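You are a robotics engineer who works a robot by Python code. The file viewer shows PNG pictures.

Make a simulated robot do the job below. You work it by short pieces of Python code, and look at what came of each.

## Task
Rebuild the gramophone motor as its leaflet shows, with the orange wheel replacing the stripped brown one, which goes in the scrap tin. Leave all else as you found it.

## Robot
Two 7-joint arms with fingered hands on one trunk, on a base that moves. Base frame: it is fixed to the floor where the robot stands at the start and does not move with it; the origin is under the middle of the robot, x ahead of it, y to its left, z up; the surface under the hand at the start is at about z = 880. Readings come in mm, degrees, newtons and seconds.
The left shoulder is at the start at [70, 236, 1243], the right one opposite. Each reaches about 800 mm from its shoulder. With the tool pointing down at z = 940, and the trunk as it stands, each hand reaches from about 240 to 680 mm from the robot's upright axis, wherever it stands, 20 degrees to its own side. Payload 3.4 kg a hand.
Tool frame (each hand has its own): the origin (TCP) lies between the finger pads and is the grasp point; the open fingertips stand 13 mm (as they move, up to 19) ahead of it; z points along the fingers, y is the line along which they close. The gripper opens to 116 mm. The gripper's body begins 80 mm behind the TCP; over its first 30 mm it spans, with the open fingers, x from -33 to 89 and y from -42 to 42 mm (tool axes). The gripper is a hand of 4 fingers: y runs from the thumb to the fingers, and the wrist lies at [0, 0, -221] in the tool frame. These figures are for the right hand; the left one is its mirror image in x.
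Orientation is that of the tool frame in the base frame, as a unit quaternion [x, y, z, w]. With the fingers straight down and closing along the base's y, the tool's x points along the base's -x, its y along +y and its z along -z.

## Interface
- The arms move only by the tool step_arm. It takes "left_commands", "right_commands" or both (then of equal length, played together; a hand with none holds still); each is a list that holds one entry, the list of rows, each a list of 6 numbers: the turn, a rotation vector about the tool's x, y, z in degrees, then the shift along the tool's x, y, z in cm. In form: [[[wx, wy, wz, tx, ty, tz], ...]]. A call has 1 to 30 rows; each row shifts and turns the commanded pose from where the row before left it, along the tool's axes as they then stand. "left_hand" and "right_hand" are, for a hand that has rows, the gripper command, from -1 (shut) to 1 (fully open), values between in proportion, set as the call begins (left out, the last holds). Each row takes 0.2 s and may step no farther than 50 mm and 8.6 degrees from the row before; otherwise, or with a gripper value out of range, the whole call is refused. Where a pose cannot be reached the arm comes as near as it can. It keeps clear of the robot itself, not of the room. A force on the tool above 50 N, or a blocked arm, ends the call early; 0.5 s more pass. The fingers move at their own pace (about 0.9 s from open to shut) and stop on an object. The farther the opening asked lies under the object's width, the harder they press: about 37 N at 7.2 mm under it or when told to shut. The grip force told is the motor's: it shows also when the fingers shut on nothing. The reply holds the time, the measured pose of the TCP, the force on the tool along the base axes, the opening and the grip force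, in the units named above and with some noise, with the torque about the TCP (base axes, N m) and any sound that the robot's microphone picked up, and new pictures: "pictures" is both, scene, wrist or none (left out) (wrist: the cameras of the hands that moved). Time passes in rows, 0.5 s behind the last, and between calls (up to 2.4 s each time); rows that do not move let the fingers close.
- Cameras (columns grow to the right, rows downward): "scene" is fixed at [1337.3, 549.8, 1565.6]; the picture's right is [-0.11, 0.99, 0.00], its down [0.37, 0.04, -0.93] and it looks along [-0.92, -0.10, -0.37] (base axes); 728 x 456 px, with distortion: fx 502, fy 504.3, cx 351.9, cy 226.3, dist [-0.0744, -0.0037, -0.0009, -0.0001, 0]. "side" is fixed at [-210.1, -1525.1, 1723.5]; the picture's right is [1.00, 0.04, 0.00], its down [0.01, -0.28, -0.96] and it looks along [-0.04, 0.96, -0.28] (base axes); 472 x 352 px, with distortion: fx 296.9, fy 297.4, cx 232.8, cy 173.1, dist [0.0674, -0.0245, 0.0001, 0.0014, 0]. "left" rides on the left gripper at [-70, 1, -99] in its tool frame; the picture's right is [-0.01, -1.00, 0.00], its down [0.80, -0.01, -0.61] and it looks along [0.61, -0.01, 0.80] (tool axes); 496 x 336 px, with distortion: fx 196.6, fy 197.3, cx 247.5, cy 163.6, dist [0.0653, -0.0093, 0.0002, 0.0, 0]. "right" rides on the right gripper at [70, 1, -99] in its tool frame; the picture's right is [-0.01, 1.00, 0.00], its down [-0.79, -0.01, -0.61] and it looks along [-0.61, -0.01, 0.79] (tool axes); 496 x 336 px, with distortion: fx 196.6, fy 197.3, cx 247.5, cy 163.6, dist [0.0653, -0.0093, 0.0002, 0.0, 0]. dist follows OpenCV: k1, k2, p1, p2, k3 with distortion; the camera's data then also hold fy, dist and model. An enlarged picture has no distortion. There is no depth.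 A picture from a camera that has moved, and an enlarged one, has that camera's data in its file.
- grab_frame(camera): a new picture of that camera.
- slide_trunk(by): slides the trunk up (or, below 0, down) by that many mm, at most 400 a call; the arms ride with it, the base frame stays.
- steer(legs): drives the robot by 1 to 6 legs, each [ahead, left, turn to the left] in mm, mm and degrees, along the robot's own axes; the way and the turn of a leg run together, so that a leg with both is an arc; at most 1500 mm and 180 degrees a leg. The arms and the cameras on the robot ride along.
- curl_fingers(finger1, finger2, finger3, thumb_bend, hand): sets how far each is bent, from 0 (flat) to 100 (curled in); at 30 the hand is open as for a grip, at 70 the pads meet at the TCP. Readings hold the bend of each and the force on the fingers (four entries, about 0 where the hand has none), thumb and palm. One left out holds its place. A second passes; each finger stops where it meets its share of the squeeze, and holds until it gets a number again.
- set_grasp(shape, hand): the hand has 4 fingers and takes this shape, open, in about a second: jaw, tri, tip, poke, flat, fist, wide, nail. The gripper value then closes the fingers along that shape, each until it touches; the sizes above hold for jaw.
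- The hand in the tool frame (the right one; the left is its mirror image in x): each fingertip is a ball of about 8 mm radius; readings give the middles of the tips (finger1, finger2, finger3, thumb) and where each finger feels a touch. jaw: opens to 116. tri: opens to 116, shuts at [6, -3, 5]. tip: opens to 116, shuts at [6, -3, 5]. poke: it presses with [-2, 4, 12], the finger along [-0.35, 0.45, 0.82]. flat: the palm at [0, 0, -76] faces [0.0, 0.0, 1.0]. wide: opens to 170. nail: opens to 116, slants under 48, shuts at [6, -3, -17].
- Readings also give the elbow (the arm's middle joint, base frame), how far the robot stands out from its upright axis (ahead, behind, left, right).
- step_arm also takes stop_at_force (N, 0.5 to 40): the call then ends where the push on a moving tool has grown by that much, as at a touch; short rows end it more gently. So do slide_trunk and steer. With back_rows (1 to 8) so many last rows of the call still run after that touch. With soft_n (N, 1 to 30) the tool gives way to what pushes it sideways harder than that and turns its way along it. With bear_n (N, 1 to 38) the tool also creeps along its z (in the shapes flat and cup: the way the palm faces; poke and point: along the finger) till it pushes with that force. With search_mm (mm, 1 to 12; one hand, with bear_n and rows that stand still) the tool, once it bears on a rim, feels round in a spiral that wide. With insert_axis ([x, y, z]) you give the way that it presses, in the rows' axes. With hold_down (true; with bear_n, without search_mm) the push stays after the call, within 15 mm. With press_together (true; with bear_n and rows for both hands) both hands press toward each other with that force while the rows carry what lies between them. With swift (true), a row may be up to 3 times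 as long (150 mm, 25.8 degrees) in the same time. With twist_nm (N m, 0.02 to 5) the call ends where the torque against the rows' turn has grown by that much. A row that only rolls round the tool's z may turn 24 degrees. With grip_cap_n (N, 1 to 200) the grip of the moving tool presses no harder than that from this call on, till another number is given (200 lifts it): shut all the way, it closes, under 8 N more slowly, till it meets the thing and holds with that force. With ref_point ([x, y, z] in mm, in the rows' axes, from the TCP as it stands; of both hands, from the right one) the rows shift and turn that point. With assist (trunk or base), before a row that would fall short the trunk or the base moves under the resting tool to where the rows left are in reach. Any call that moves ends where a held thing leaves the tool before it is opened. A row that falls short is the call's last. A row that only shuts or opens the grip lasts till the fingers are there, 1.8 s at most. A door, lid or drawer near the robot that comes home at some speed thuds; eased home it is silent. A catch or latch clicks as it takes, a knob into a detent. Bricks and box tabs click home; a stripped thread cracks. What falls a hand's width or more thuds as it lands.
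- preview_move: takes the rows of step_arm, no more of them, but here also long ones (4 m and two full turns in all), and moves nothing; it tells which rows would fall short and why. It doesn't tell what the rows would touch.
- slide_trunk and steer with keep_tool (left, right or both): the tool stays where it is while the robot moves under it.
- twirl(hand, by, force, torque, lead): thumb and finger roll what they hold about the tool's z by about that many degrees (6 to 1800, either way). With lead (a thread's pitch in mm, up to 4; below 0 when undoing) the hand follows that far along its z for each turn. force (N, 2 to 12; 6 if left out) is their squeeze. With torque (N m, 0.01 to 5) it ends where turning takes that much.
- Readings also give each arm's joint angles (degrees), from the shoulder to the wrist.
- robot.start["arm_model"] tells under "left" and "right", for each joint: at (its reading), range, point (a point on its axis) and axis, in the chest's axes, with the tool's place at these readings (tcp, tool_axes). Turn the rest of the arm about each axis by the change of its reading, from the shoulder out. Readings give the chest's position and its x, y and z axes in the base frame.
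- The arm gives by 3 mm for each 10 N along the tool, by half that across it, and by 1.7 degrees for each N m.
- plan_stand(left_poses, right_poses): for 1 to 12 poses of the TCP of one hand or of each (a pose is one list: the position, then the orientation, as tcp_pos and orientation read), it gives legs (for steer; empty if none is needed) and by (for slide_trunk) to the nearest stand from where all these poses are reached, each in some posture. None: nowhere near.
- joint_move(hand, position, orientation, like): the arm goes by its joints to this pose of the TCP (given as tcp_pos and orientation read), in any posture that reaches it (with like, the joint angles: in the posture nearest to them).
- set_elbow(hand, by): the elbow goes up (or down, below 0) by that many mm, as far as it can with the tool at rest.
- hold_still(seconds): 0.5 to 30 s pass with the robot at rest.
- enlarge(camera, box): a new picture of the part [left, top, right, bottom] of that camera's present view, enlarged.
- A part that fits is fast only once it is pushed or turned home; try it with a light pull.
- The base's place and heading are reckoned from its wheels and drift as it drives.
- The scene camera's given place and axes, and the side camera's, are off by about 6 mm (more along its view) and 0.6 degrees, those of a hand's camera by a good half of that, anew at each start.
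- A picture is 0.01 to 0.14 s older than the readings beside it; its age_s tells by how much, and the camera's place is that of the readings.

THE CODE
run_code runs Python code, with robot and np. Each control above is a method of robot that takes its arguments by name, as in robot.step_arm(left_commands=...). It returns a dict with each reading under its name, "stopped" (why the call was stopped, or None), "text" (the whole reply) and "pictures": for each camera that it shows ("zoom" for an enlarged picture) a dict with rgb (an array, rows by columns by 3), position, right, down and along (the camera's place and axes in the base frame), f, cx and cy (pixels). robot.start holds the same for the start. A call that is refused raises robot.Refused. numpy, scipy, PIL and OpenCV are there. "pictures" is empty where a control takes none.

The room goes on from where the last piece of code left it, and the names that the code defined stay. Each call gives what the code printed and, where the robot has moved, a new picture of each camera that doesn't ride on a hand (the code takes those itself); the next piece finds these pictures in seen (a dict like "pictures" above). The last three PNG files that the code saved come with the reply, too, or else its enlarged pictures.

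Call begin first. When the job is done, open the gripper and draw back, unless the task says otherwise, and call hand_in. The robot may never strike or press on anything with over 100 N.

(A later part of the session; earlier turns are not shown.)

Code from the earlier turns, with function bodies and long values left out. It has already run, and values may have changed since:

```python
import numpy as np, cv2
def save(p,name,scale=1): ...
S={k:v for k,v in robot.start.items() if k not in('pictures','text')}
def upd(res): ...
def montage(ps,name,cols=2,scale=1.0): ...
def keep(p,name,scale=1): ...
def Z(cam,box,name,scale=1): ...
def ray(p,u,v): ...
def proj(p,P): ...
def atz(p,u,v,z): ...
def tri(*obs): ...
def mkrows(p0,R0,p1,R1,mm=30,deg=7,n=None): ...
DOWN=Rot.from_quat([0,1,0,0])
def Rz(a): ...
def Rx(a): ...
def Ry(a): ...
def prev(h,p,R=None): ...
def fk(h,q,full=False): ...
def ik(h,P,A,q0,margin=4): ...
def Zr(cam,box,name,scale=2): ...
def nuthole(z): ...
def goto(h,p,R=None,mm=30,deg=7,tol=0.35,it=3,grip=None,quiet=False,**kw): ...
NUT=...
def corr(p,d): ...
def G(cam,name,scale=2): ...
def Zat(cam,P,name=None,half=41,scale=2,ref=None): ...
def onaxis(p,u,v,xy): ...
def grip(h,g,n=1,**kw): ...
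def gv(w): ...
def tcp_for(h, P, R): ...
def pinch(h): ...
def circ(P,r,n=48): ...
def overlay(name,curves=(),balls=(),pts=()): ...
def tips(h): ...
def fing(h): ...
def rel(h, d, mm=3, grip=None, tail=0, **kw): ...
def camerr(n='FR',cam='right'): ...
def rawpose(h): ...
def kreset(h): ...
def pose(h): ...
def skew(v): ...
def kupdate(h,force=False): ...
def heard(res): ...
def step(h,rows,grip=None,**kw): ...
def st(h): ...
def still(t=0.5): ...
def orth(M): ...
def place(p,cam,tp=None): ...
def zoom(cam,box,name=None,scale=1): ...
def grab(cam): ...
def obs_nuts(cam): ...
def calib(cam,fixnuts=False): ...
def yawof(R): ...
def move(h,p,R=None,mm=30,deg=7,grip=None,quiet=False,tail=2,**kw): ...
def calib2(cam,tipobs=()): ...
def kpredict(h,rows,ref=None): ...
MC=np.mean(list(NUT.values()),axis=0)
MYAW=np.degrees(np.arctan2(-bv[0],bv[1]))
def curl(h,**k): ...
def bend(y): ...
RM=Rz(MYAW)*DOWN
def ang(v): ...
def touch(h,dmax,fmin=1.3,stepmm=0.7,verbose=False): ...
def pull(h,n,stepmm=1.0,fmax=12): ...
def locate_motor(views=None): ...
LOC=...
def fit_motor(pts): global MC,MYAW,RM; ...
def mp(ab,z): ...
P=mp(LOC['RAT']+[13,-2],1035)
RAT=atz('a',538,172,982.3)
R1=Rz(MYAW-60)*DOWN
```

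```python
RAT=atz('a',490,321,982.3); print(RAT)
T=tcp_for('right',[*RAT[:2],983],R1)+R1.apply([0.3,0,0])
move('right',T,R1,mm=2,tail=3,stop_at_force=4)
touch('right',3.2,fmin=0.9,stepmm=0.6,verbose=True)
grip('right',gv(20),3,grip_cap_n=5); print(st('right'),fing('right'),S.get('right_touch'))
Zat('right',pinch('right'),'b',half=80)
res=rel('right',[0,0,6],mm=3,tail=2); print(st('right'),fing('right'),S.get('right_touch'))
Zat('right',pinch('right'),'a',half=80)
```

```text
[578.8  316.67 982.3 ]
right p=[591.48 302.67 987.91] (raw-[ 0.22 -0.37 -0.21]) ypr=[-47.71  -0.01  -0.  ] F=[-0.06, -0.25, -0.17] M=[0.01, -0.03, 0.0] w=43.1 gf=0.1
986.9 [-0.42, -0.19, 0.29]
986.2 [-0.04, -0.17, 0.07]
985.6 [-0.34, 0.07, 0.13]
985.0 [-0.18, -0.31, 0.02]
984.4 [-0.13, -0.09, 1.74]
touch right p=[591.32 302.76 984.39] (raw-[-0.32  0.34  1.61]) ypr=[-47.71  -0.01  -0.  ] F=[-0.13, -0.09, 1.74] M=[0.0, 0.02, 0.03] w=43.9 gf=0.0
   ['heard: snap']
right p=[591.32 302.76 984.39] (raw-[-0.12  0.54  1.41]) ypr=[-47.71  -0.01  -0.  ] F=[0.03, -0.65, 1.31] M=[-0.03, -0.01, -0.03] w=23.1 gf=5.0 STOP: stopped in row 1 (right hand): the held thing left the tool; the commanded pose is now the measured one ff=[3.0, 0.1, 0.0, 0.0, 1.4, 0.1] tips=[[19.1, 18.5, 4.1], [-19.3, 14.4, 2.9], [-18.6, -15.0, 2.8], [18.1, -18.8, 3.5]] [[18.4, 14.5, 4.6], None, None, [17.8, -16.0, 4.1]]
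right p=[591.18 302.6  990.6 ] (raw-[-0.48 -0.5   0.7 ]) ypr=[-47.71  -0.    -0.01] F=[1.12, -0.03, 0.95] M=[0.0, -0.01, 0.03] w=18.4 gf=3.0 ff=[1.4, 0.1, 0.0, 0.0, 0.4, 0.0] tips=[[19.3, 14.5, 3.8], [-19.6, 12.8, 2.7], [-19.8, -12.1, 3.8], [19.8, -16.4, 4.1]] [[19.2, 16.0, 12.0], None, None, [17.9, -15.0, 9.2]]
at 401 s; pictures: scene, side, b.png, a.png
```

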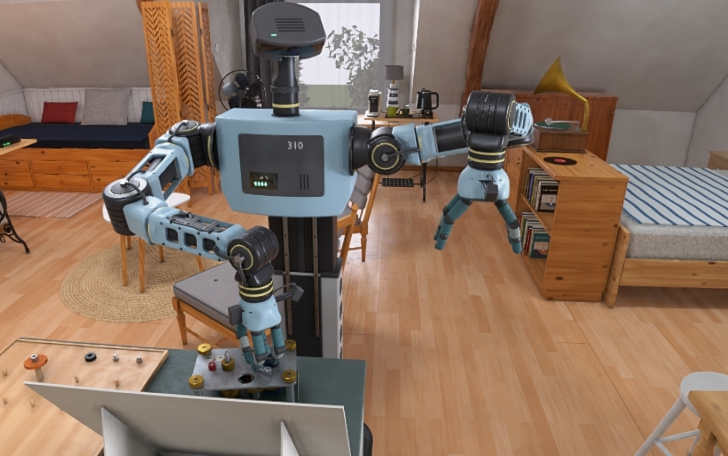

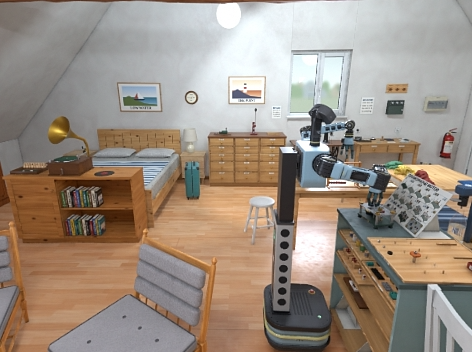

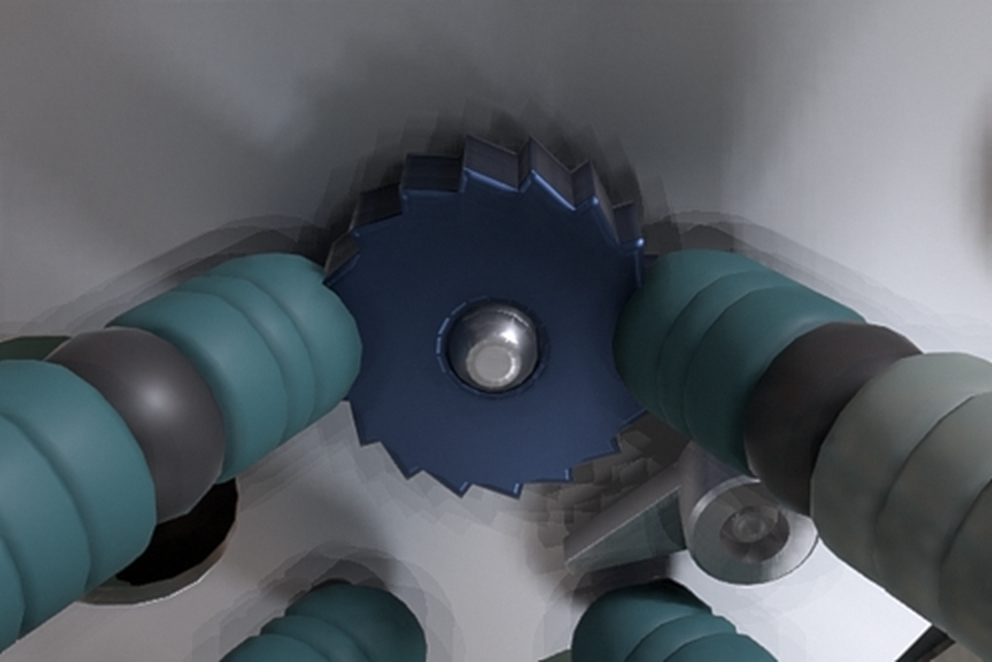

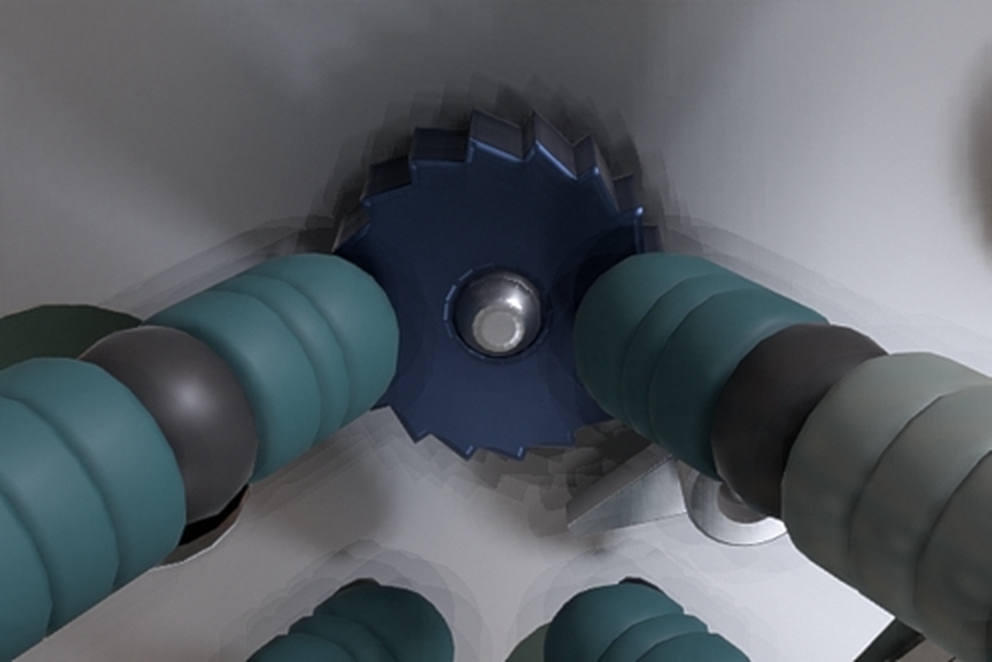

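```python
grip('right',gv(38),3); print(st('right'),fing('right'))
Zat('right',RAT,'a',half=60); overlay('a',[circ([*RAT[:2],982.7],16.3),circ([*RAT[:2],982.7],4.8)],tips('right'))
```

```text
right p=[590.99 302.58 990.71] (raw-[-0.79 -0.08  0.49]) ypr=[-47.71  -0.    -0.01] F=[0.1, -0.05, 0.32] M=[-0.01, -0.02, -0.01] w=38.2 gf=0.1 ff=[0.0, 0.1, 0.1, 0.0, 0.0, 0.0] tips=[[18.6, 26.7, 5.3], [-19.1, 27.4, 3.7], [-19.5, -26.7, 4.6], [19.2, -26.6, 5.2]]
at 402 s; pictures: scene, side, a.png
```

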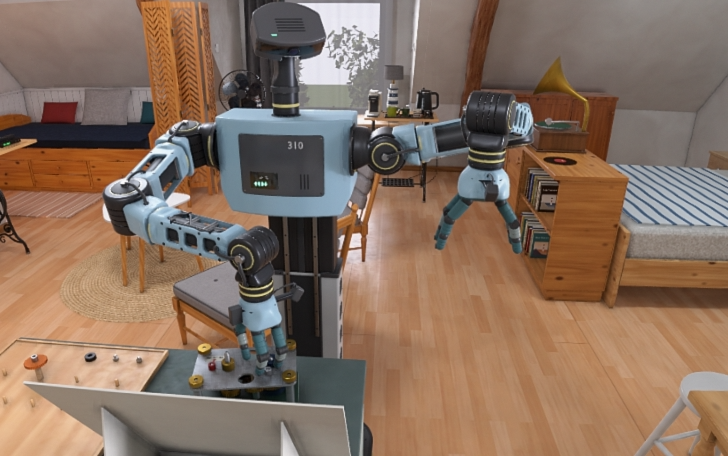

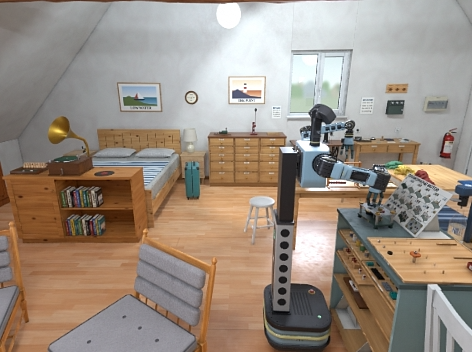

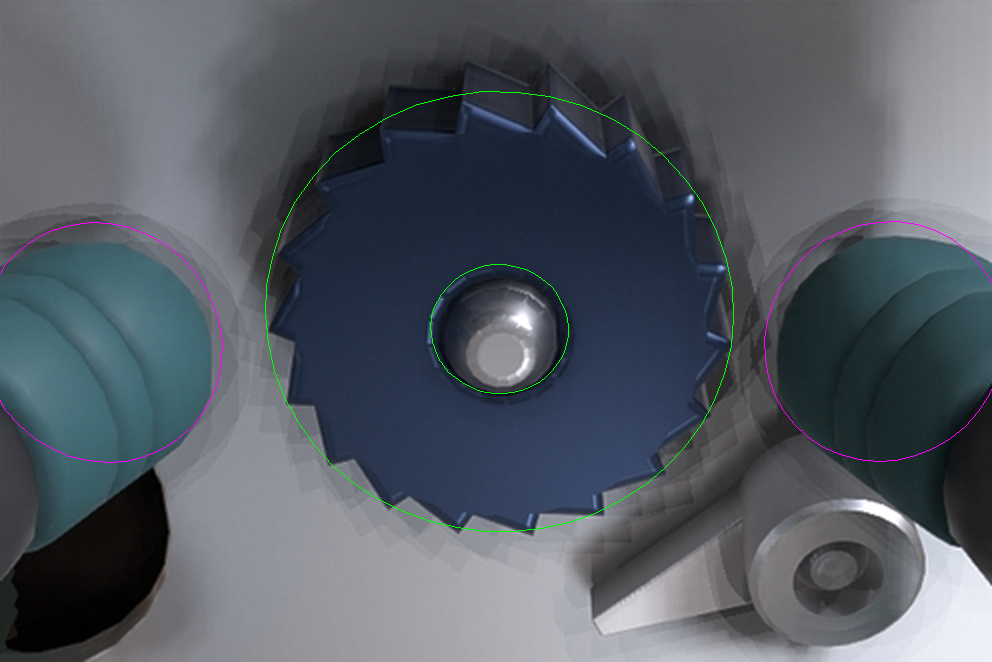

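```python
RAT=atz('a',500,335,982.7); p,R=pose('right'); print(RAT,R.inv().apply(RAT-p))
PX=18.3
def tcp_for(h,P,R): return np.array(P,float)-R.apply([PX if h=='right' else -PX,0,5])
move('right',tcp_for('right',[*RAT[:2],982.3],R1),R1,mm=2,tail=3)
touch('right',3.0,fmin=0.8,stepmm=0.4,verbose=True)
rel('right',[0,0,0.6],tail=3); print(st('right'))
for cap in [5,10]:
    grip('right',gv(20),2,grip_cap_n=cap); print(st('right'),fing('right'),S.get('right_touch'))
Zat('right',pinch('right'),'a',half=60)
```

```text
[579.03 316.45 982.7 ] [18.3   0.48  8.01]
right p=[591.28 303.03 987.55] (raw-[-0.28  0.57  1.15]) ypr=[-47.71   0.     0.  ] F=[-0.23, -0.11, 0.14] M=[0.04, 0.0, -0.01] w=38.2 gf=0.0
987.2 [0.06, -0.19, -0.7]
987.0 [0.39, -0.1, 0.23]
986.5 [-0.2, 0.2, 0.04]
986.1 [0.25, -0.12, 0.03]
985.7 [0.3, 0.39, 0.0]
985.4 [0.34, -0.33, 1.34]
touch right p=[591.6  302.52 985.45] (raw-[-0.4  -0.02  0.65]) ypr=[-47.71  -0.01  -0.  ] F=[0.34, -0.33, 1.34] M=[0.01, 0.04, 0.0] w=38.3 gf=0.0
right p=[591.6  302.52 986.05] (raw-[-0.5  -0.02  0.05]) ypr=[-47.71  -0.01  -0.  ] F=[-0.22, -0.41, 1.46] M=[0.0, 0.04, 0.02] w=38.3 gf=0.0
right p=[591.6  302.52 986.05] (raw-[-0.3  -0.02 -0.25]) ypr=[-47.71  -0.01  -0.  ] F=[0.24, -0.47, 2.07] M=[0.02, -0.03, -0.03] w=22.5 gf=5.5 ff=[3.8, 0.1, 0.0, 0.1, 3.6, 0.0] tips=[[19.0, 18.0, 3.6], [-19.2, 11.7, 2.1], [-18.8, -12.2, 2.8], [18.9, -17.8, 5.1]] [[18.2, 14.8, 4.1], None, None, [18.0, -15.2, 4.2]]
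right p=[591.6  302.52 986.05] (raw-[-0.4   0.08  0.35]) ypr=[-47.71  -0.01  -0.  ] F=[0.57, 0.21, 0.32] M=[-0.01, 0.01, 0.01] w=20.0 gf=2.0 ff=[2.5, 0.0, 0.0, 0.0, 2.1, 0.0] tips=[[18.7, 18.9, 4.8], [-19.2, 13.6, 2.7], [-19.3, -12.3, 2.6], [18.9, -17.8, 5.1]] [[18.1, 15.2, 5.2], None, None, [17.7, -14.9, 3.7]]
at 412 s; pictures: scene, side, a.png
```

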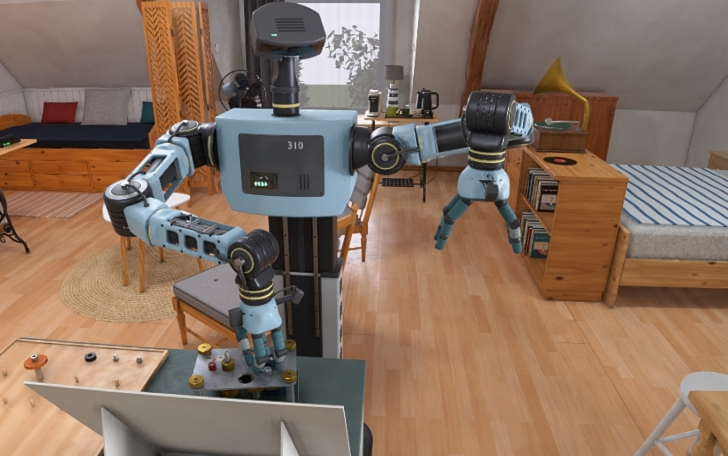

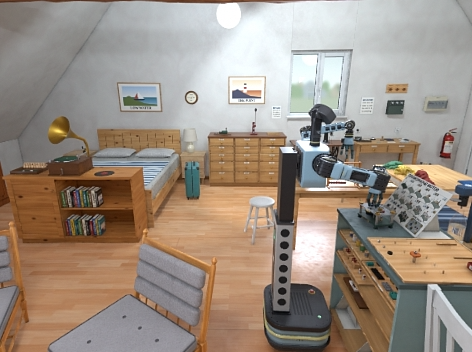

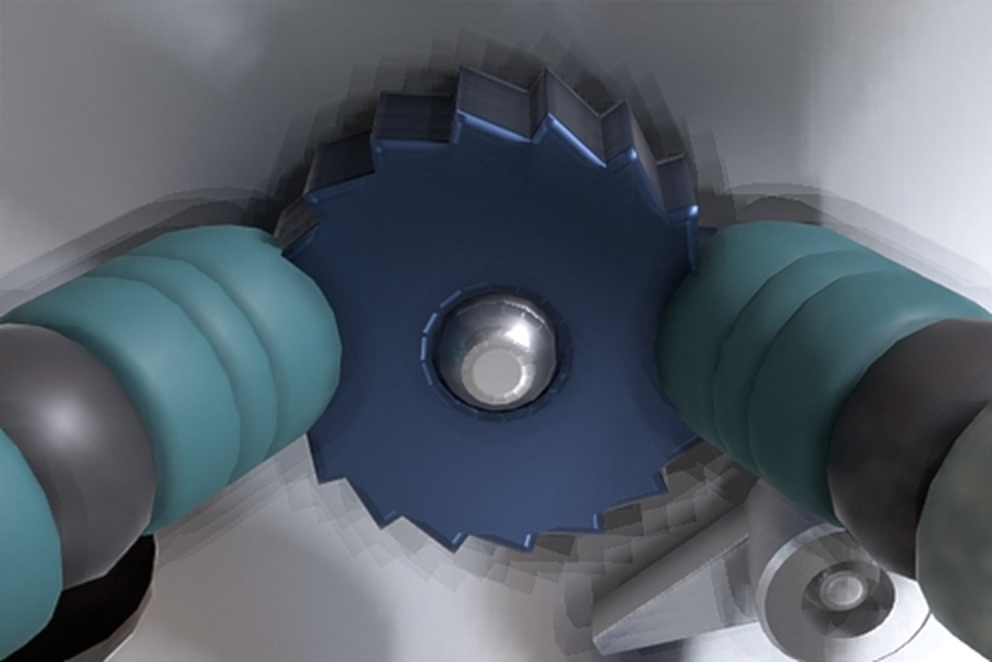

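```python
S.pop('right_touch',None)
grip('right',gv(42),2); rel('right',[0,0,6],tail=2); still(1.0)
rel('right',[0,0,-5.2],mm=1,tail=3); print(st('right'),fing('right'),S.get('right_touch'))
for cap in [5,10]:
    grip('right',gv(20),4,grip_cap_n=cap); print(st('right'),fing('right'),S.get('right_touch'))
Zat('right',pinch('right'),'a',half=60)
```

```text
right p=[591.29 302.58 986.71] (raw-[-1.09  0.42 -1.11]) ypr=[-47.71  -0.01  -0.  ] F=[-0.07, 0.02, -0.17] M=[0.03, -0.04, 0.04] w=41.7 gf=0.1 ff=[0.0, 0.0, 0.0, 0.0, 0.0, 0.0] tips=[[19.6, 29.3, 4.8], [-19.6, 28.9, 4.7], [-19.8, -29.5, 3.8], [18.7, -29.2, 3.5]] None
right p=[591.29 302.58 986.71] (raw-[-1.19  0.42 -1.11]) ypr=[-47.71  -0.01  -0.  ] F=[0.16, 0.19, 0.1] M=[0.01, 0.03, -0.01] w=25.7 gf=5.4 ff=[4.2, 0.0, 0.0, 0.0, 4.1, 0.0] tips=[[18.5, 19.0, 3.4], [-19.0, 12.0, 1.9], [-18.9, -12.6, 2.8], [19.6, -21.7, 3.4]] [[18.1, 15.8, 4.2], None, None, [18.9, -16.1, 4.3]]
right p=[591.13 302.58 986.63] (raw-[-1.13  0.02 -0.53]) ypr=[-47.71  -0.    -0.  ] F=[-0.52, 0.69, 0.02] M=[0.01, -0.02, 0.02] w=22.6 gf=4.4 ff=[5.3, 0.0, 0.1, 0.0, 5.3, 0.1] tips=[[19.2, 19.1, 5.1], [-19.1, 8.5, 2.6], [-19.4, -10.4, 1.5], [19.1, -21.2, 4.4]] [[17.8, 15.9, 4.6], None, None, [18.0, -14.5, 4.0]]
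at 420 s; pictures: scene, side, a.png
```

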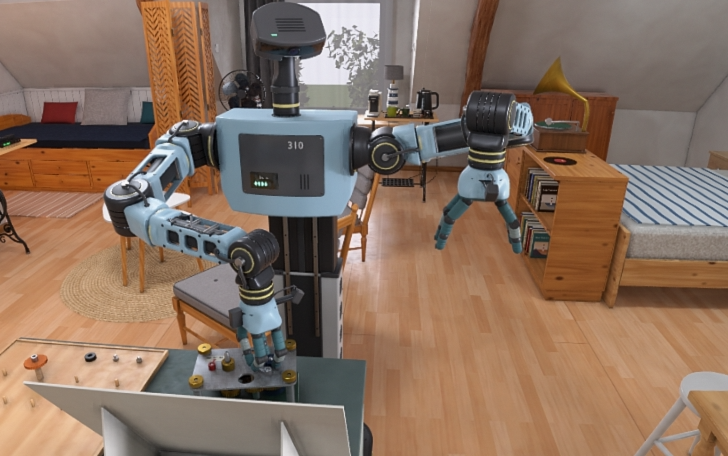

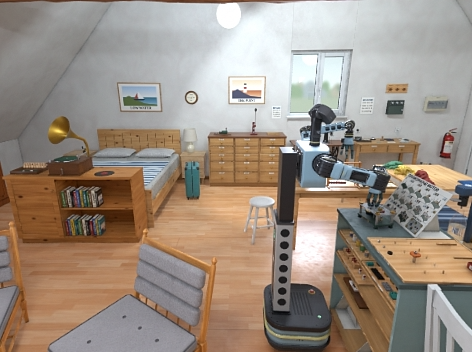

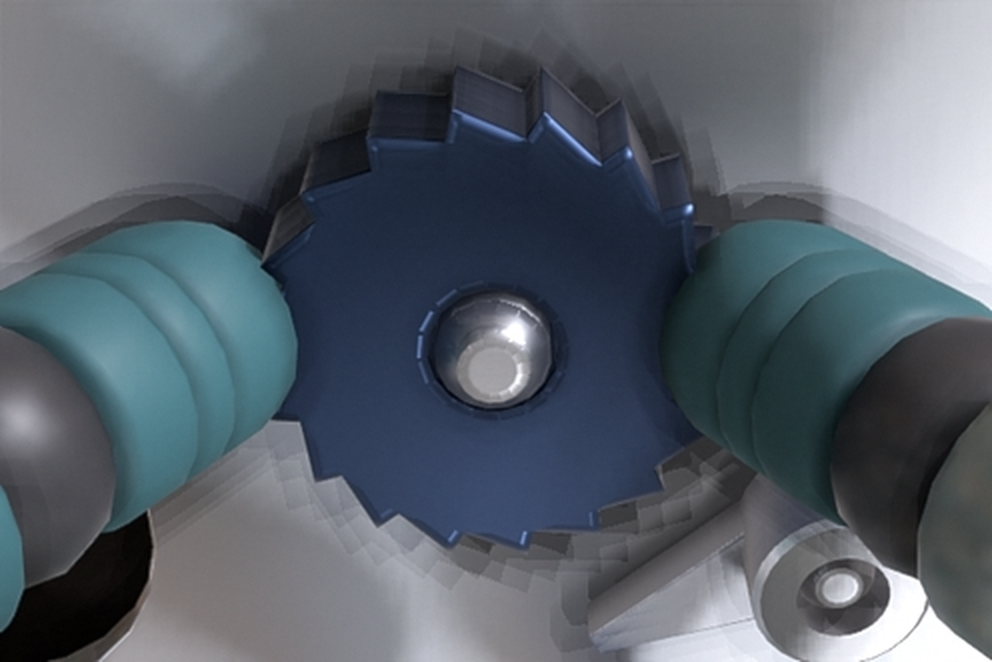

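```python
grip('right',gv(12),1,grip_cap_n=12); print(st('right'),fing('right'),S.get('right_touch'))
if np.linalg.norm(S['right_contact_force'][:2])<3:
    res=step('right',[[0,0,0,0,0,-0.6],[0]*6]); print(st('right'),fing('right'),S.get('right_touch'))
Zat('right',pinch('right'),'a',half=60)
```

```text
right p=[591.13 302.58 986.63] (raw-[-1.03  0.02 -0.73]) ypr=[-47.71  -0.    -0.  ] F=[-1.04, 1.26, 0.04] M=[0.03, 0.0, 0.0] w=23.1 gf=7.7 ff=[6.7, 0.1, 0.0, 0.0, 6.6, 0.0] tips=[[19.2, 19.1, 5.1], [-19.3, 7.7, 0.7], [-18.9, -8.7, 1.0], [19.1, -21.2, 4.4]] [[18.2, 14.9, 4.9], None, None, [17.6, -16.4, 4.5]]
right p=[591.32 302.54 992.69] (raw-[1.38 0.06 0.81]) ypr=[-47.71  -0.    -0.  ] F=[0.5, 2.3, 1.4] M=[-0.01, 0.03, 0.01] w=18.2 gf=4.6 ff=[8.3, 0.0, 0.1, 0.1, 10.2, 0.0] tips=[[19.2, 14.2, 3.9], [-18.9, 6.0, 1.4], [-18.7, -6.8, 1.5], [19.5, -15.3, 2.7]] [[18.0, 14.8, 12.3], None, None, [18.1, -16.3, 10.9]]
at 421 s; pictures: scene, side, a.png
```

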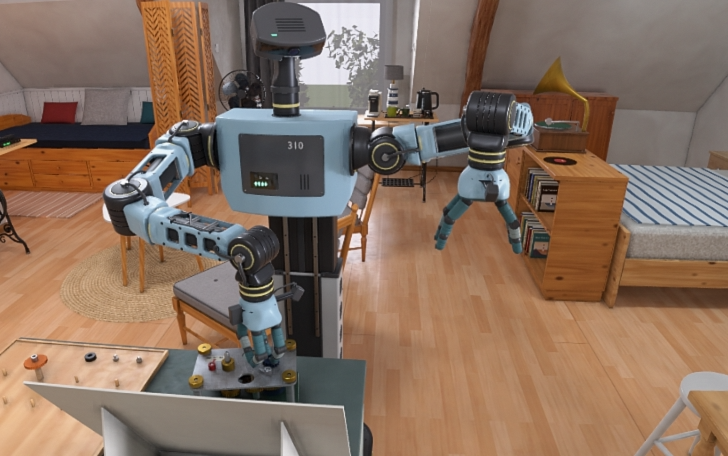

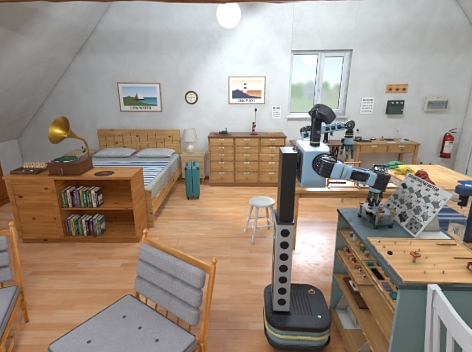

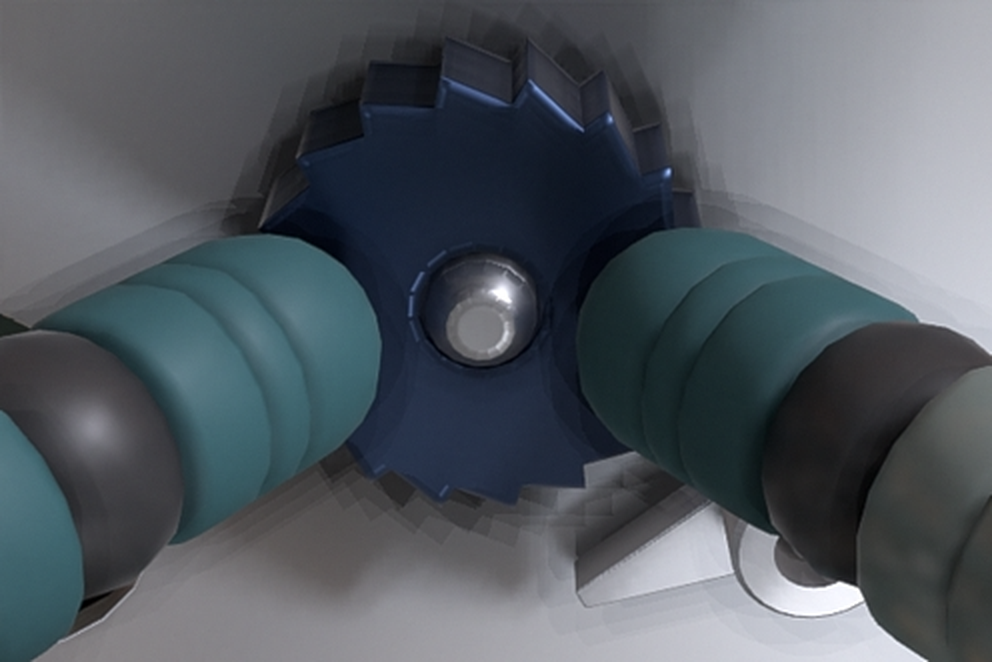

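```python
def ftool(h):
    return pose(h)[1].inv().apply(S.get(h+'_mean force',S[h+'_contact_force']))
grip('right',gv(42),2); S.pop('right_touch',None)
rel('right',R1.apply([-0.3,0,0]),tail=2)
rel('right',[0,0,986.6-pose('right')[0][2]],mm=1,tail=3); print(st('right'),fing('right'),S.get('right_touch'))
for cap in [6,10,14,18]:
    grip('right',-1,5,grip_cap_n=cap); print(cap,'Ftool',ftool('right'),S['right_grip_force'],fing('right'),S.get('right_touch'))
    if np.linalg.norm(ftool('right')[:2])>3: print('side force'); break
Zat('right',pinch('right'),'a',half=60)
```

```text
right p=[591.49 302.48 986.51] (raw-[ 0.11 -0.08 -0.51]) ypr=[-47.71  -0.01  -0.  ] F=[-0.05, 0.35, -0.09] M=[0.03, -0.05, 0.01] w=43.5 gf=0.1 ff=[0.0, 0.0, 0.1, 0.1, 0.0, 0.0] tips=[[19.2, 29.1, 5.6], [-18.7, 29.5, 3.1], [-18.5, -28.4, 3.0], [18.3, -28.4, 4.1]] None
6 Ftool [ 0.24 -0.03 -0.02] 1.7 ff=[2.2, 0.1, 0.0, 0.0, 1.7, 0.0] tips=[[20.3, 22.1, 4.6], [-18.8, 6.7, 3.7], [-18.5, -6.2, 3.6], [18.1, -22.1, 4.4]] [[19.4, 16.7, 5.5], None, None, [18.0, -15.7, 4.4]]
10 Ftool [ 0.01 -0.04 -0.18] 10.1 ff=[8.4, 0.0, 0.0, 0.0, 8.5, 0.1] tips=[[18.6, 21.4, 4.4], [-18.9, 5.9, 4.2], [-18.9, -5.2, 4.4], [19.2, -19.4, 4.2]] [[18.8, 16.1, 4.1], None, None, [17.4, -15.1, 3.7]]
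14 Ftool [ 0.7  -0.09  0.17] 13.9 ff=[12.5, 0.0, 0.1, 0.1, 12.4, 0.1] tips=[[18.6, 21.4, 4.4], [-18.4, 4.7, 4.3], [-18.9, -5.2, 4.4], [19.2, -19.4, 4.2]] [[18.5, 15.9, 3.8], None, None, [18.8, -15.0, 3.2]]
18 Ftool [ 0.67  0.14 -0.09] 8.1 ff=[8.1, 0.0, 0.1, 0.1, 7.8, 0.0] tips=[[18.6, 21.4, 4.4], [-18.8, 5.8, 4.8], [-18.9, -5.1, 4.7], [18.5, -21.5, 4.0]] [[18.6, 15.9, 3.5], None, None, [18.5, -15.0, 4.8]]
at 431 s; pictures: scene, side, a.png
```

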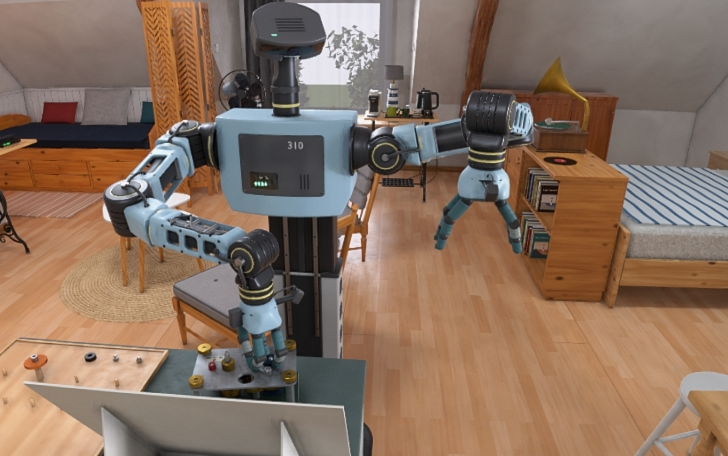

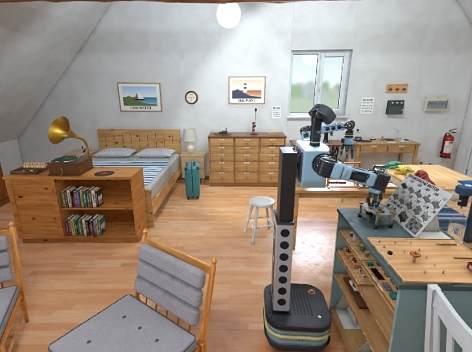

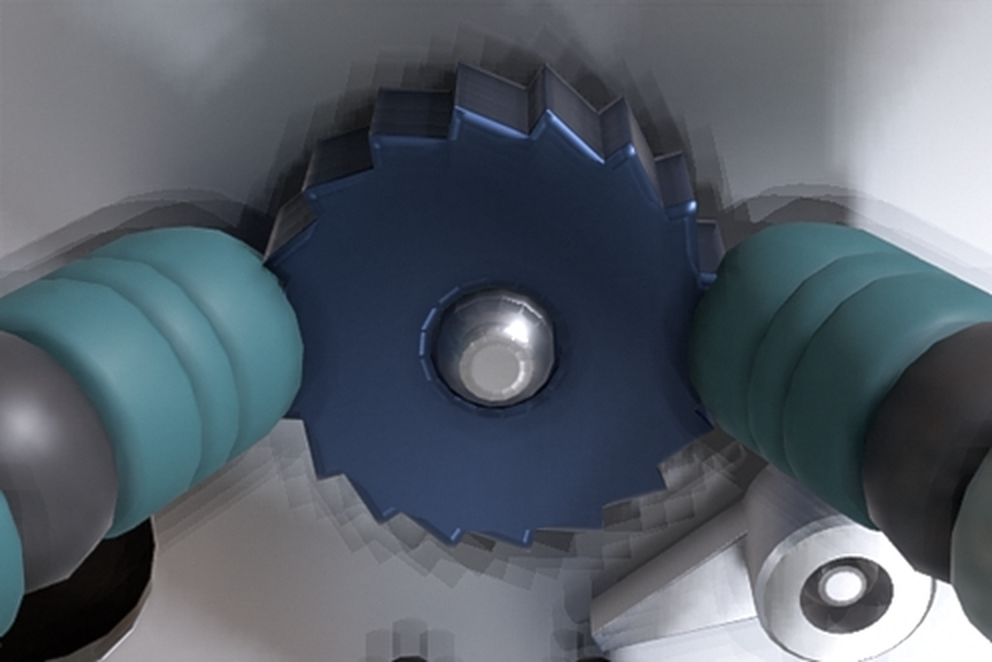

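```python
for i in range(6):
    step('right',[[0]*6]*3); print('Ftool',ftool('right'),S['right_grip_force'],fing('right'))
    if S['right_grip_force']>15 or np.linalg.norm(ftool('right')[:2])>3: break
if S['right_grip_force']>13 and np.linalg.norm(ftool('right')[:2])<3:
    res=step('right',[[0,0,0,0,0,-0.6],[0]*6]); print(st('right'),fing('right'),S.get('right_touch'))
Zat('right',pinch('right'),'a',half=60)
```

```text
Ftool [ 0.3   0.11 -0.1 ] 7.3 ff=[7.9, 0.1, 0.0, 0.1, 7.5, 0.0] tips=[[18.6, 21.4, 4.4], [-18.8, 5.8, 4.8], [-18.9, -5.1, 4.7], [18.5, -21.5, 4.0]]
Ftool [ 0.38  0.65 -0.11] 8.2 ff=[8.1, 0.0, 0.0, 0.2, 7.3, 0.1] tips=[[18.6, 21.4, 4.4], [-18.8, 5.8, 4.8], [-18.9, -5.1, 4.7], [18.5, -21.5, 4.0]]
Ftool [0.53 0.5  0.07] 8.2 ff=[8.0, 0.0, 0.1, 0.0, 7.4, 0.1] tips=[[18.6, 21.4, 4.4], [-18.8, 5.8, 4.8], [-18.9, -5.1, 4.7], [18.5, -21.5, 4.0]]
Ftool [ 0.49  0.27 -0.12] 8.2 ff=[8.0, 0.0, 0.1, 0.0, 7.4, 0.0] tips=[[18.6, 21.4, 4.4], [-18.8, 5.8, 4.8], [-18.9, -5.1, 4.7], [18.5, -21.5, 4.0]]
Ftool [0.49 0.85 0.15] 7.7 ff=[8.0, 0.0, 0.1, 0.0, 7.4, 0.0] tips=[[18.6, 21.4, 4.4], [-18.8, 5.8, 4.8], [-18.9, -5.1, 4.7], [18.5, -21.5, 4.0]]
Ftool [0.5  0.79 0.14] 7.9 ff=[8.1, 0.1, 0.0, 0.1, 7.3, 0.0] tips=[[18.6, 21.4, 4.4], [-18.8, 5.8, 4.8], [-18.9, -5.1, 4.7], [18.5, -21.5, 4.0]]
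at 435 s; pictures: scene, side, a.png
```

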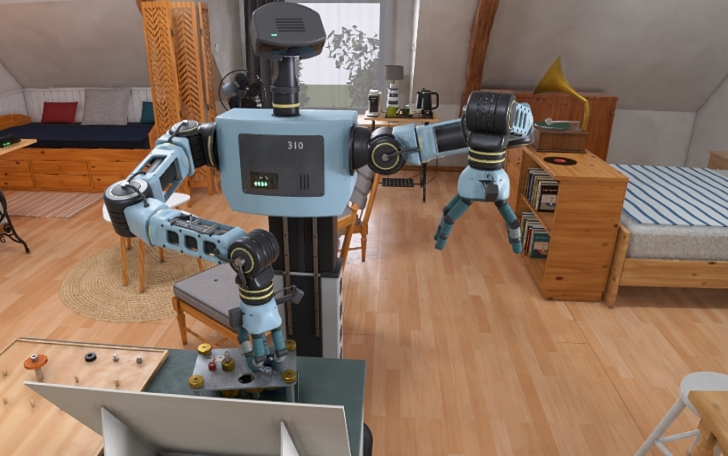

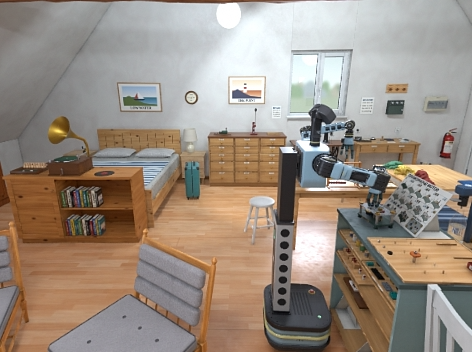

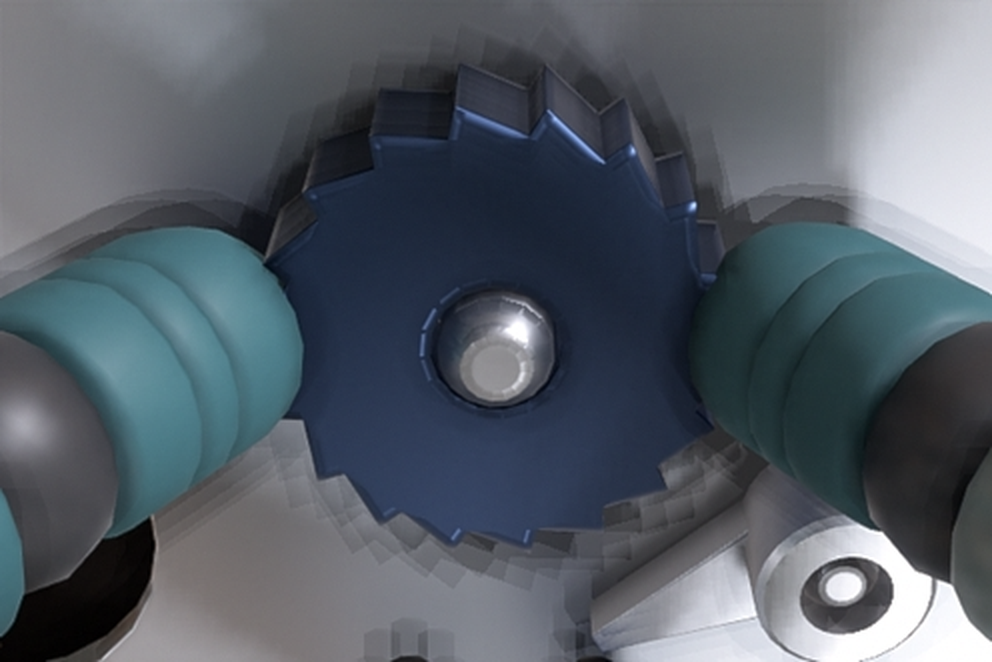

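```python
grip('right',gv(40),2); S.pop('right_touch',None)
rel('right',R1.apply([-0.1,0,0])+[0,0,-0.3],tail=2); print(st('right'),S.get('right_touch'))
grip('right',gv(14),2,grip_cap_n=8); print('Ftool',ftool('right'),S['right_grip_force'],fing('right'))
step('right',[[0]*6]*5); print('Ftool',ftool('right'),S['right_grip_force'],fing('right'))
for cap in [12,16,16,16]:
    grip('right',gv(14),2,grip_cap_n=cap); print(cap,'Ftool',ftool('right'),S['right_grip_force'],fing('right'))
    if S['right_grip_force']>14 or np.linalg.norm(ftool('right')[:2])>3: break
if S['right_grip_force']>13 and np.linalg.norm(ftool('right')[:2])<3:
    res=step('right',[[0,0,0,0,0,-0.6],[0]*6]); print(st('right'),fing('right'),S.get('right_touch'))
Zat('right',pinch('right'),'a',half=60)
```

```text
right p=[591.55 302.4  986.21] (raw-[ 0.05  0.1  -0.11]) ypr=[-47.71  -0.01  -0.  ] F=[0.14, -0.29, 0.49] M=[-0.04, 0.0, 0.0] w=39.9 gf=0.0 None
Ftool [ 0.31 -0.45 -0.07] 7.9 ff=[7.5, 0.0, 0.1, 0.0, 8.5, 0.1] tips=[[18.9, 18.3, 5.6], [-19.3, 6.9, 0.8], [-18.7, -6.2, 0.9], [19.0, -18.1, 3.5]]
Ftool [ 1.24 -0.89 -0.01] 8.3 ff=[7.5, 0.0, 0.0, 0.1, 8.6, 0.1] tips=[[18.9, 18.3, 5.6], [-19.3, 6.9, 0.8], [-18.7, -6.2, 0.9], [19.0, -18.1, 3.5]]
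12 Ftool [ 1.25 -1.62  0.03] 12.4 ff=[10.5, 0.0, 0.1, 0.1, 11.8, 0.1] tips=[[19.1, 17.8, 4.4], [-19.3, 6.1, 0.9], [-19.0, -5.9, 0.1], [19.0, -18.1, 3.5]]
16 Ftool [ 0.77 -1.01 -0.13] 15.8 ff=[13.8, 0.0, 0.0, 0.0, 15.1, 0.0] tips=[[19.2, 17.4, 4.2], [-19.3, 6.1, 0.9], [-19.1, -5.3, 1.3], [18.0, -17.5, 4.5]]
right p=[591.62 302.44 992.29] (raw-[0.48 0.06 1.61]) ypr=[-47.71  -0.    -0.01] F=[0.3, -1.4, 3.5] M=[0.11, -0.03, 0.0] w=15.8 gf=10.6 ff=[18.6, 0.0, 0.0, 0.1, 17.8, 0.0] tips=[[18.8, 14.1, 4.2], [-19.3, 6.1, 0.9], [-18.9, -5.5, 1.3], [17.8, -14.7, 4.4]] [[18.5, 14.2, 12.0], None, None, [18.1, -16.3, 12.2]]
at 441 s; pictures: scene, side, a.png
```

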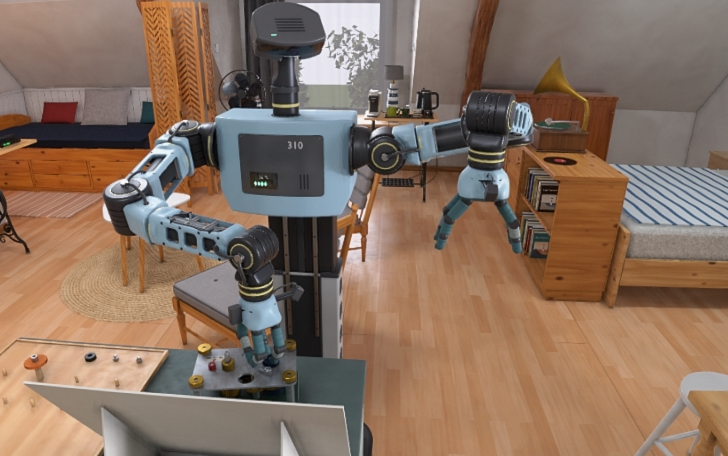

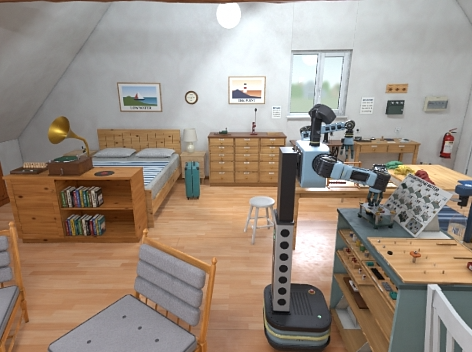

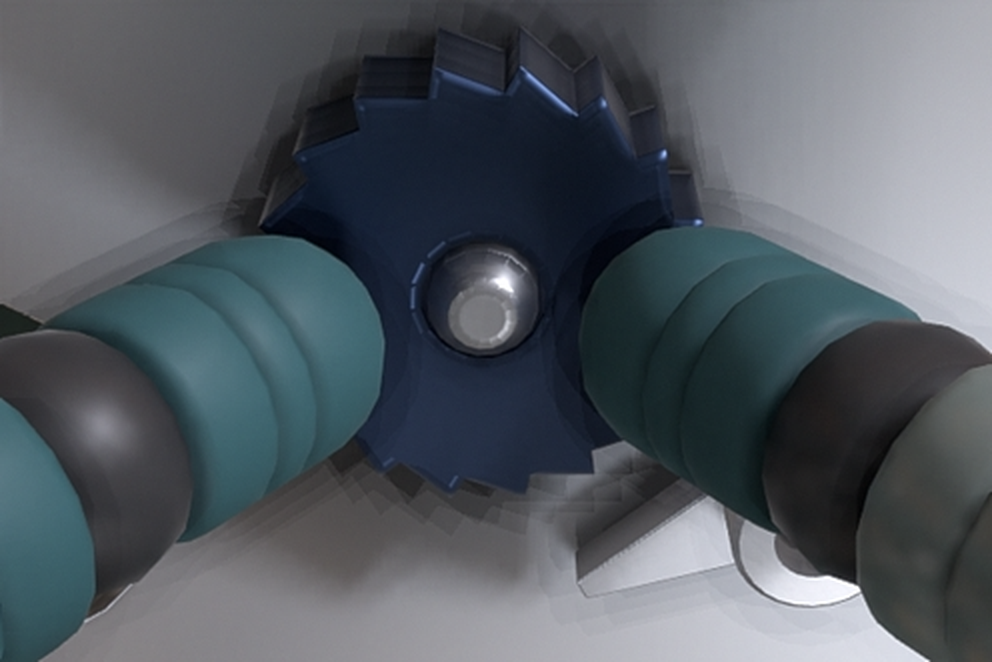

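```python
for i in range(4):
    res=step('right',[[0,0,0,0,0,-0.12],[0]*6]); print(st('right'),fing('right'),S.get('right_touch')); S.pop('right_touch',None)
    if res['stopped']: break
Zat('right',pinch('right'),'a',half=60)
```

```text
right p=[591.62 302.44 993.48] (raw-[ 0.08 -0.24  0.52]) ypr=[-47.71  -0.    -0.01] F=[0.4, -1.5, 2.1] M=[-0.01, 0.06, -0.02] w=15.1 gf=8.0 ff=[9.2, 0.1, 0.0, 0.0, 12.3, 0.0] tips=[[18.8, 14.1, 4.2], [-19.2, 6.7, 2.5], [-19.3, -6.9, 1.9], [17.8, -14.7, 4.4]] [[19.5, 14.9, 12.0], None, None, [17.6, -15.6, 12.2]]
right p=[591.62 302.44 994.68] (raw-[ 0.28 -0.04 -0.38]) ypr=[-47.71  -0.    -0.01] F=[-0.1, -0.5, -1.7] M=[-0.06, -0.01, -0.01] w=15.2 gf=7.0 ff=[5.3, 0.0, 0.0, 0.0, 7.1, 0.0] tips=[[18.8, 14.1, 4.2], [-19.2, 7.4, 0.9], [-19.3, -6.9, 1.9], [17.8, -14.7, 4.4]] [[18.4, 15.5, 13.3], None, None, [17.5, -15.3, 12.6]]
right p=[591.75 302.47 995.78] (raw-[ 0.65  0.13 -0.48]) ypr=[-47.71  -0.    -0.01] F=[-0.8, -0.2, -1.8] M=[-0.02, -0.01, -0.02] w=14.2 gf=2.7 ff=[1.8, 0.0, 0.0, 0.0, 2.2, 0.0] tips=[[18.8, 14.1, 4.2], [-18.6, 8.1, 2.6], [-19.5, -8.4, 1.4], [17.8, -14.7, 4.4]] [[20.6, 15.0, 13.2], None, None, [17.7, -16.0, 12.8]]
right p=[591.74 302.69 996.91] (raw-[-0.04  1.11 -0.01]) ypr=[-47.71  -0.01  -0.01] F=[-0.4, 0.1, 0.4] M=[-0.01, 0.02, 0.0] w=15.5 gf=0.0 STOP: stopped in row 2 (right hand): the held thing left the tool; the commanded pose is now the measured one ff=[0.1, 0.1, 0.0, 0.0, 0.1, 0.0] tips=[[18.4, 15.1, 4.7], [-19.5, 15.3, 4.6], [-19.0, -14.8, 4.0], [17.8, -14.7, 4.4]] None
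at 445 s; pictures: scene, side, a.png
```

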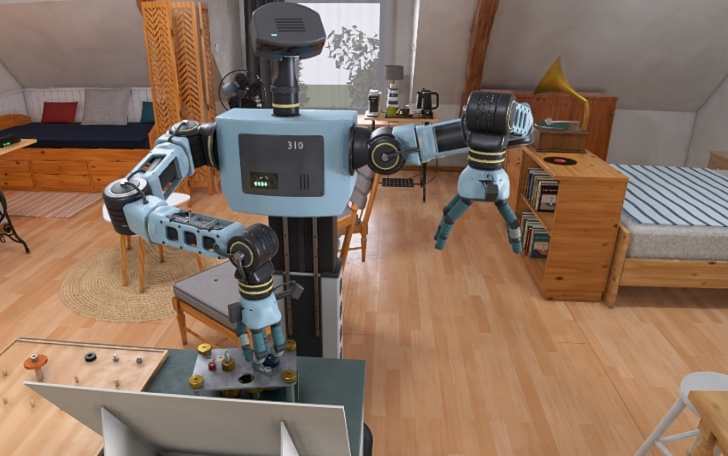

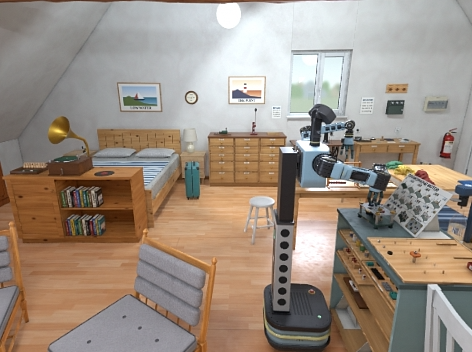

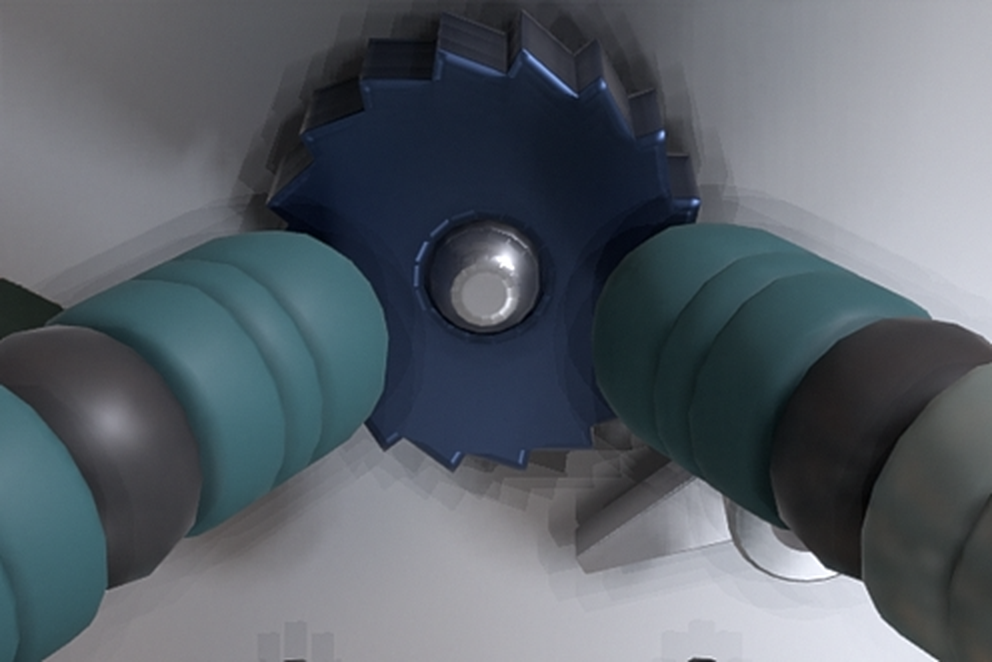

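```python
grip('right',gv(42),2); S.pop('right_touch',None)
rel('right',[0,0,986.5-pose('right')[0][2]],mm=2,tail=3); print(st('right'),fing('right'),S.get('right_touch'))
def sep(h): t=S[h+'_fingertips']; return t[0][1]-t[3][1]
for cap,n in [(5,5),(5,5),(10,3),(14,3)]:
    grip('right',-1,n,grip_cap_n=cap); print(cap,'Ftool',ftool('right'),S['right_grip_force'],sep('right'),fing('right'))
    if np.linalg.norm(ftool('right')[:2])>3: break
if S['right_grip_force']>12 and np.linalg.norm(ftool('right')[:2])<3:
    res=step('right',[[0,0,0,0,0,-0.6],[0]*6]); print(st('right'),fing('right'),S.get('right_touch'))
Zat('right',pinch('right'),'a',half=60)
```

```text
right p=[591.73 302.84 985.95] (raw-[-0.03  0.76 -0.75]) ypr=[-47.71  -0.    -0.01] F=[0.13, 0.07, -0.47] M=[0.03, -0.03, 0.0] w=42.3 gf=0.2 ff=[0.0, 0.0, 0.0, 0.0, 0.0, 0.1] tips=[[20.1, 29.3, 5.2], [-19.0, 28.3, 3.8], [-18.5, -28.6, 3.5], [17.6, -29.5, 4.5]] None
5 Ftool [-0.24  0.41 -0.02] 4.6 42.2 ff=[3.8, 0.1, 0.0, 0.0, 3.1, 0.0] tips=[[19.2, 21.1, 3.4], [-19.4, 6.7, 2.6], [-18.9, -7.7, 1.7], [17.9, -21.1, 3.9]]
5 Ftool [-0.74  0.34 -0.11] 5.0 42.7 ff=[4.6, 0.0, 0.1, 0.0, 4.3, 0.1] tips=[[18.6, 21.6, 4.8], [-19.4, 6.7, 2.6], [-18.9, -7.7, 1.7], [17.9, -21.1, 3.9]]
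10 Ftool [-1.    0.18 -0.1 ] 10.1 41.6 ff=[8.4, 0.0, 0.0, 0.0, 9.4, 0.0] tips=[[18.2, 20.5, 3.9], [-18.8, 6.5, 2.5], [-19.2, -6.0, 2.6], [17.9, -21.1, 3.9]]
14 Ftool [-1.63 -1.13 -0.1 ] 15.0 42.0 ff=[12.3, 0.0, 0.1, 0.1, 13.2, 0.1] tips=[[18.9, 20.9, 3.8], [-18.8, 6.5, 2.5], [-18.7, -4.7, 2.0], [17.9, -21.1, 3.9]]
right p=[591.89 302.63 992.17] (raw-[ 0.01 -0.33  0.23]) ypr=[-47.71  -0.01  -0.01] F=[1.7, -1.5, -0.5] M=[-0.02, -0.01, 0.06] w=16.1 gf=14.1 ff=[11.3, 0.0, 0.0, 0.0, 13.1, 0.0] tips=[[18.9, 13.9, 2.8], [-19.3, 6.0, 1.8], [-18.7, -4.7, 2.0], [18.5, -15.4, 3.5]] [[19.7, 14.5, 11.9], None, None, [17.5, -16.6, 11.4]]
at 454 s; pictures: scene, side, a.png
```

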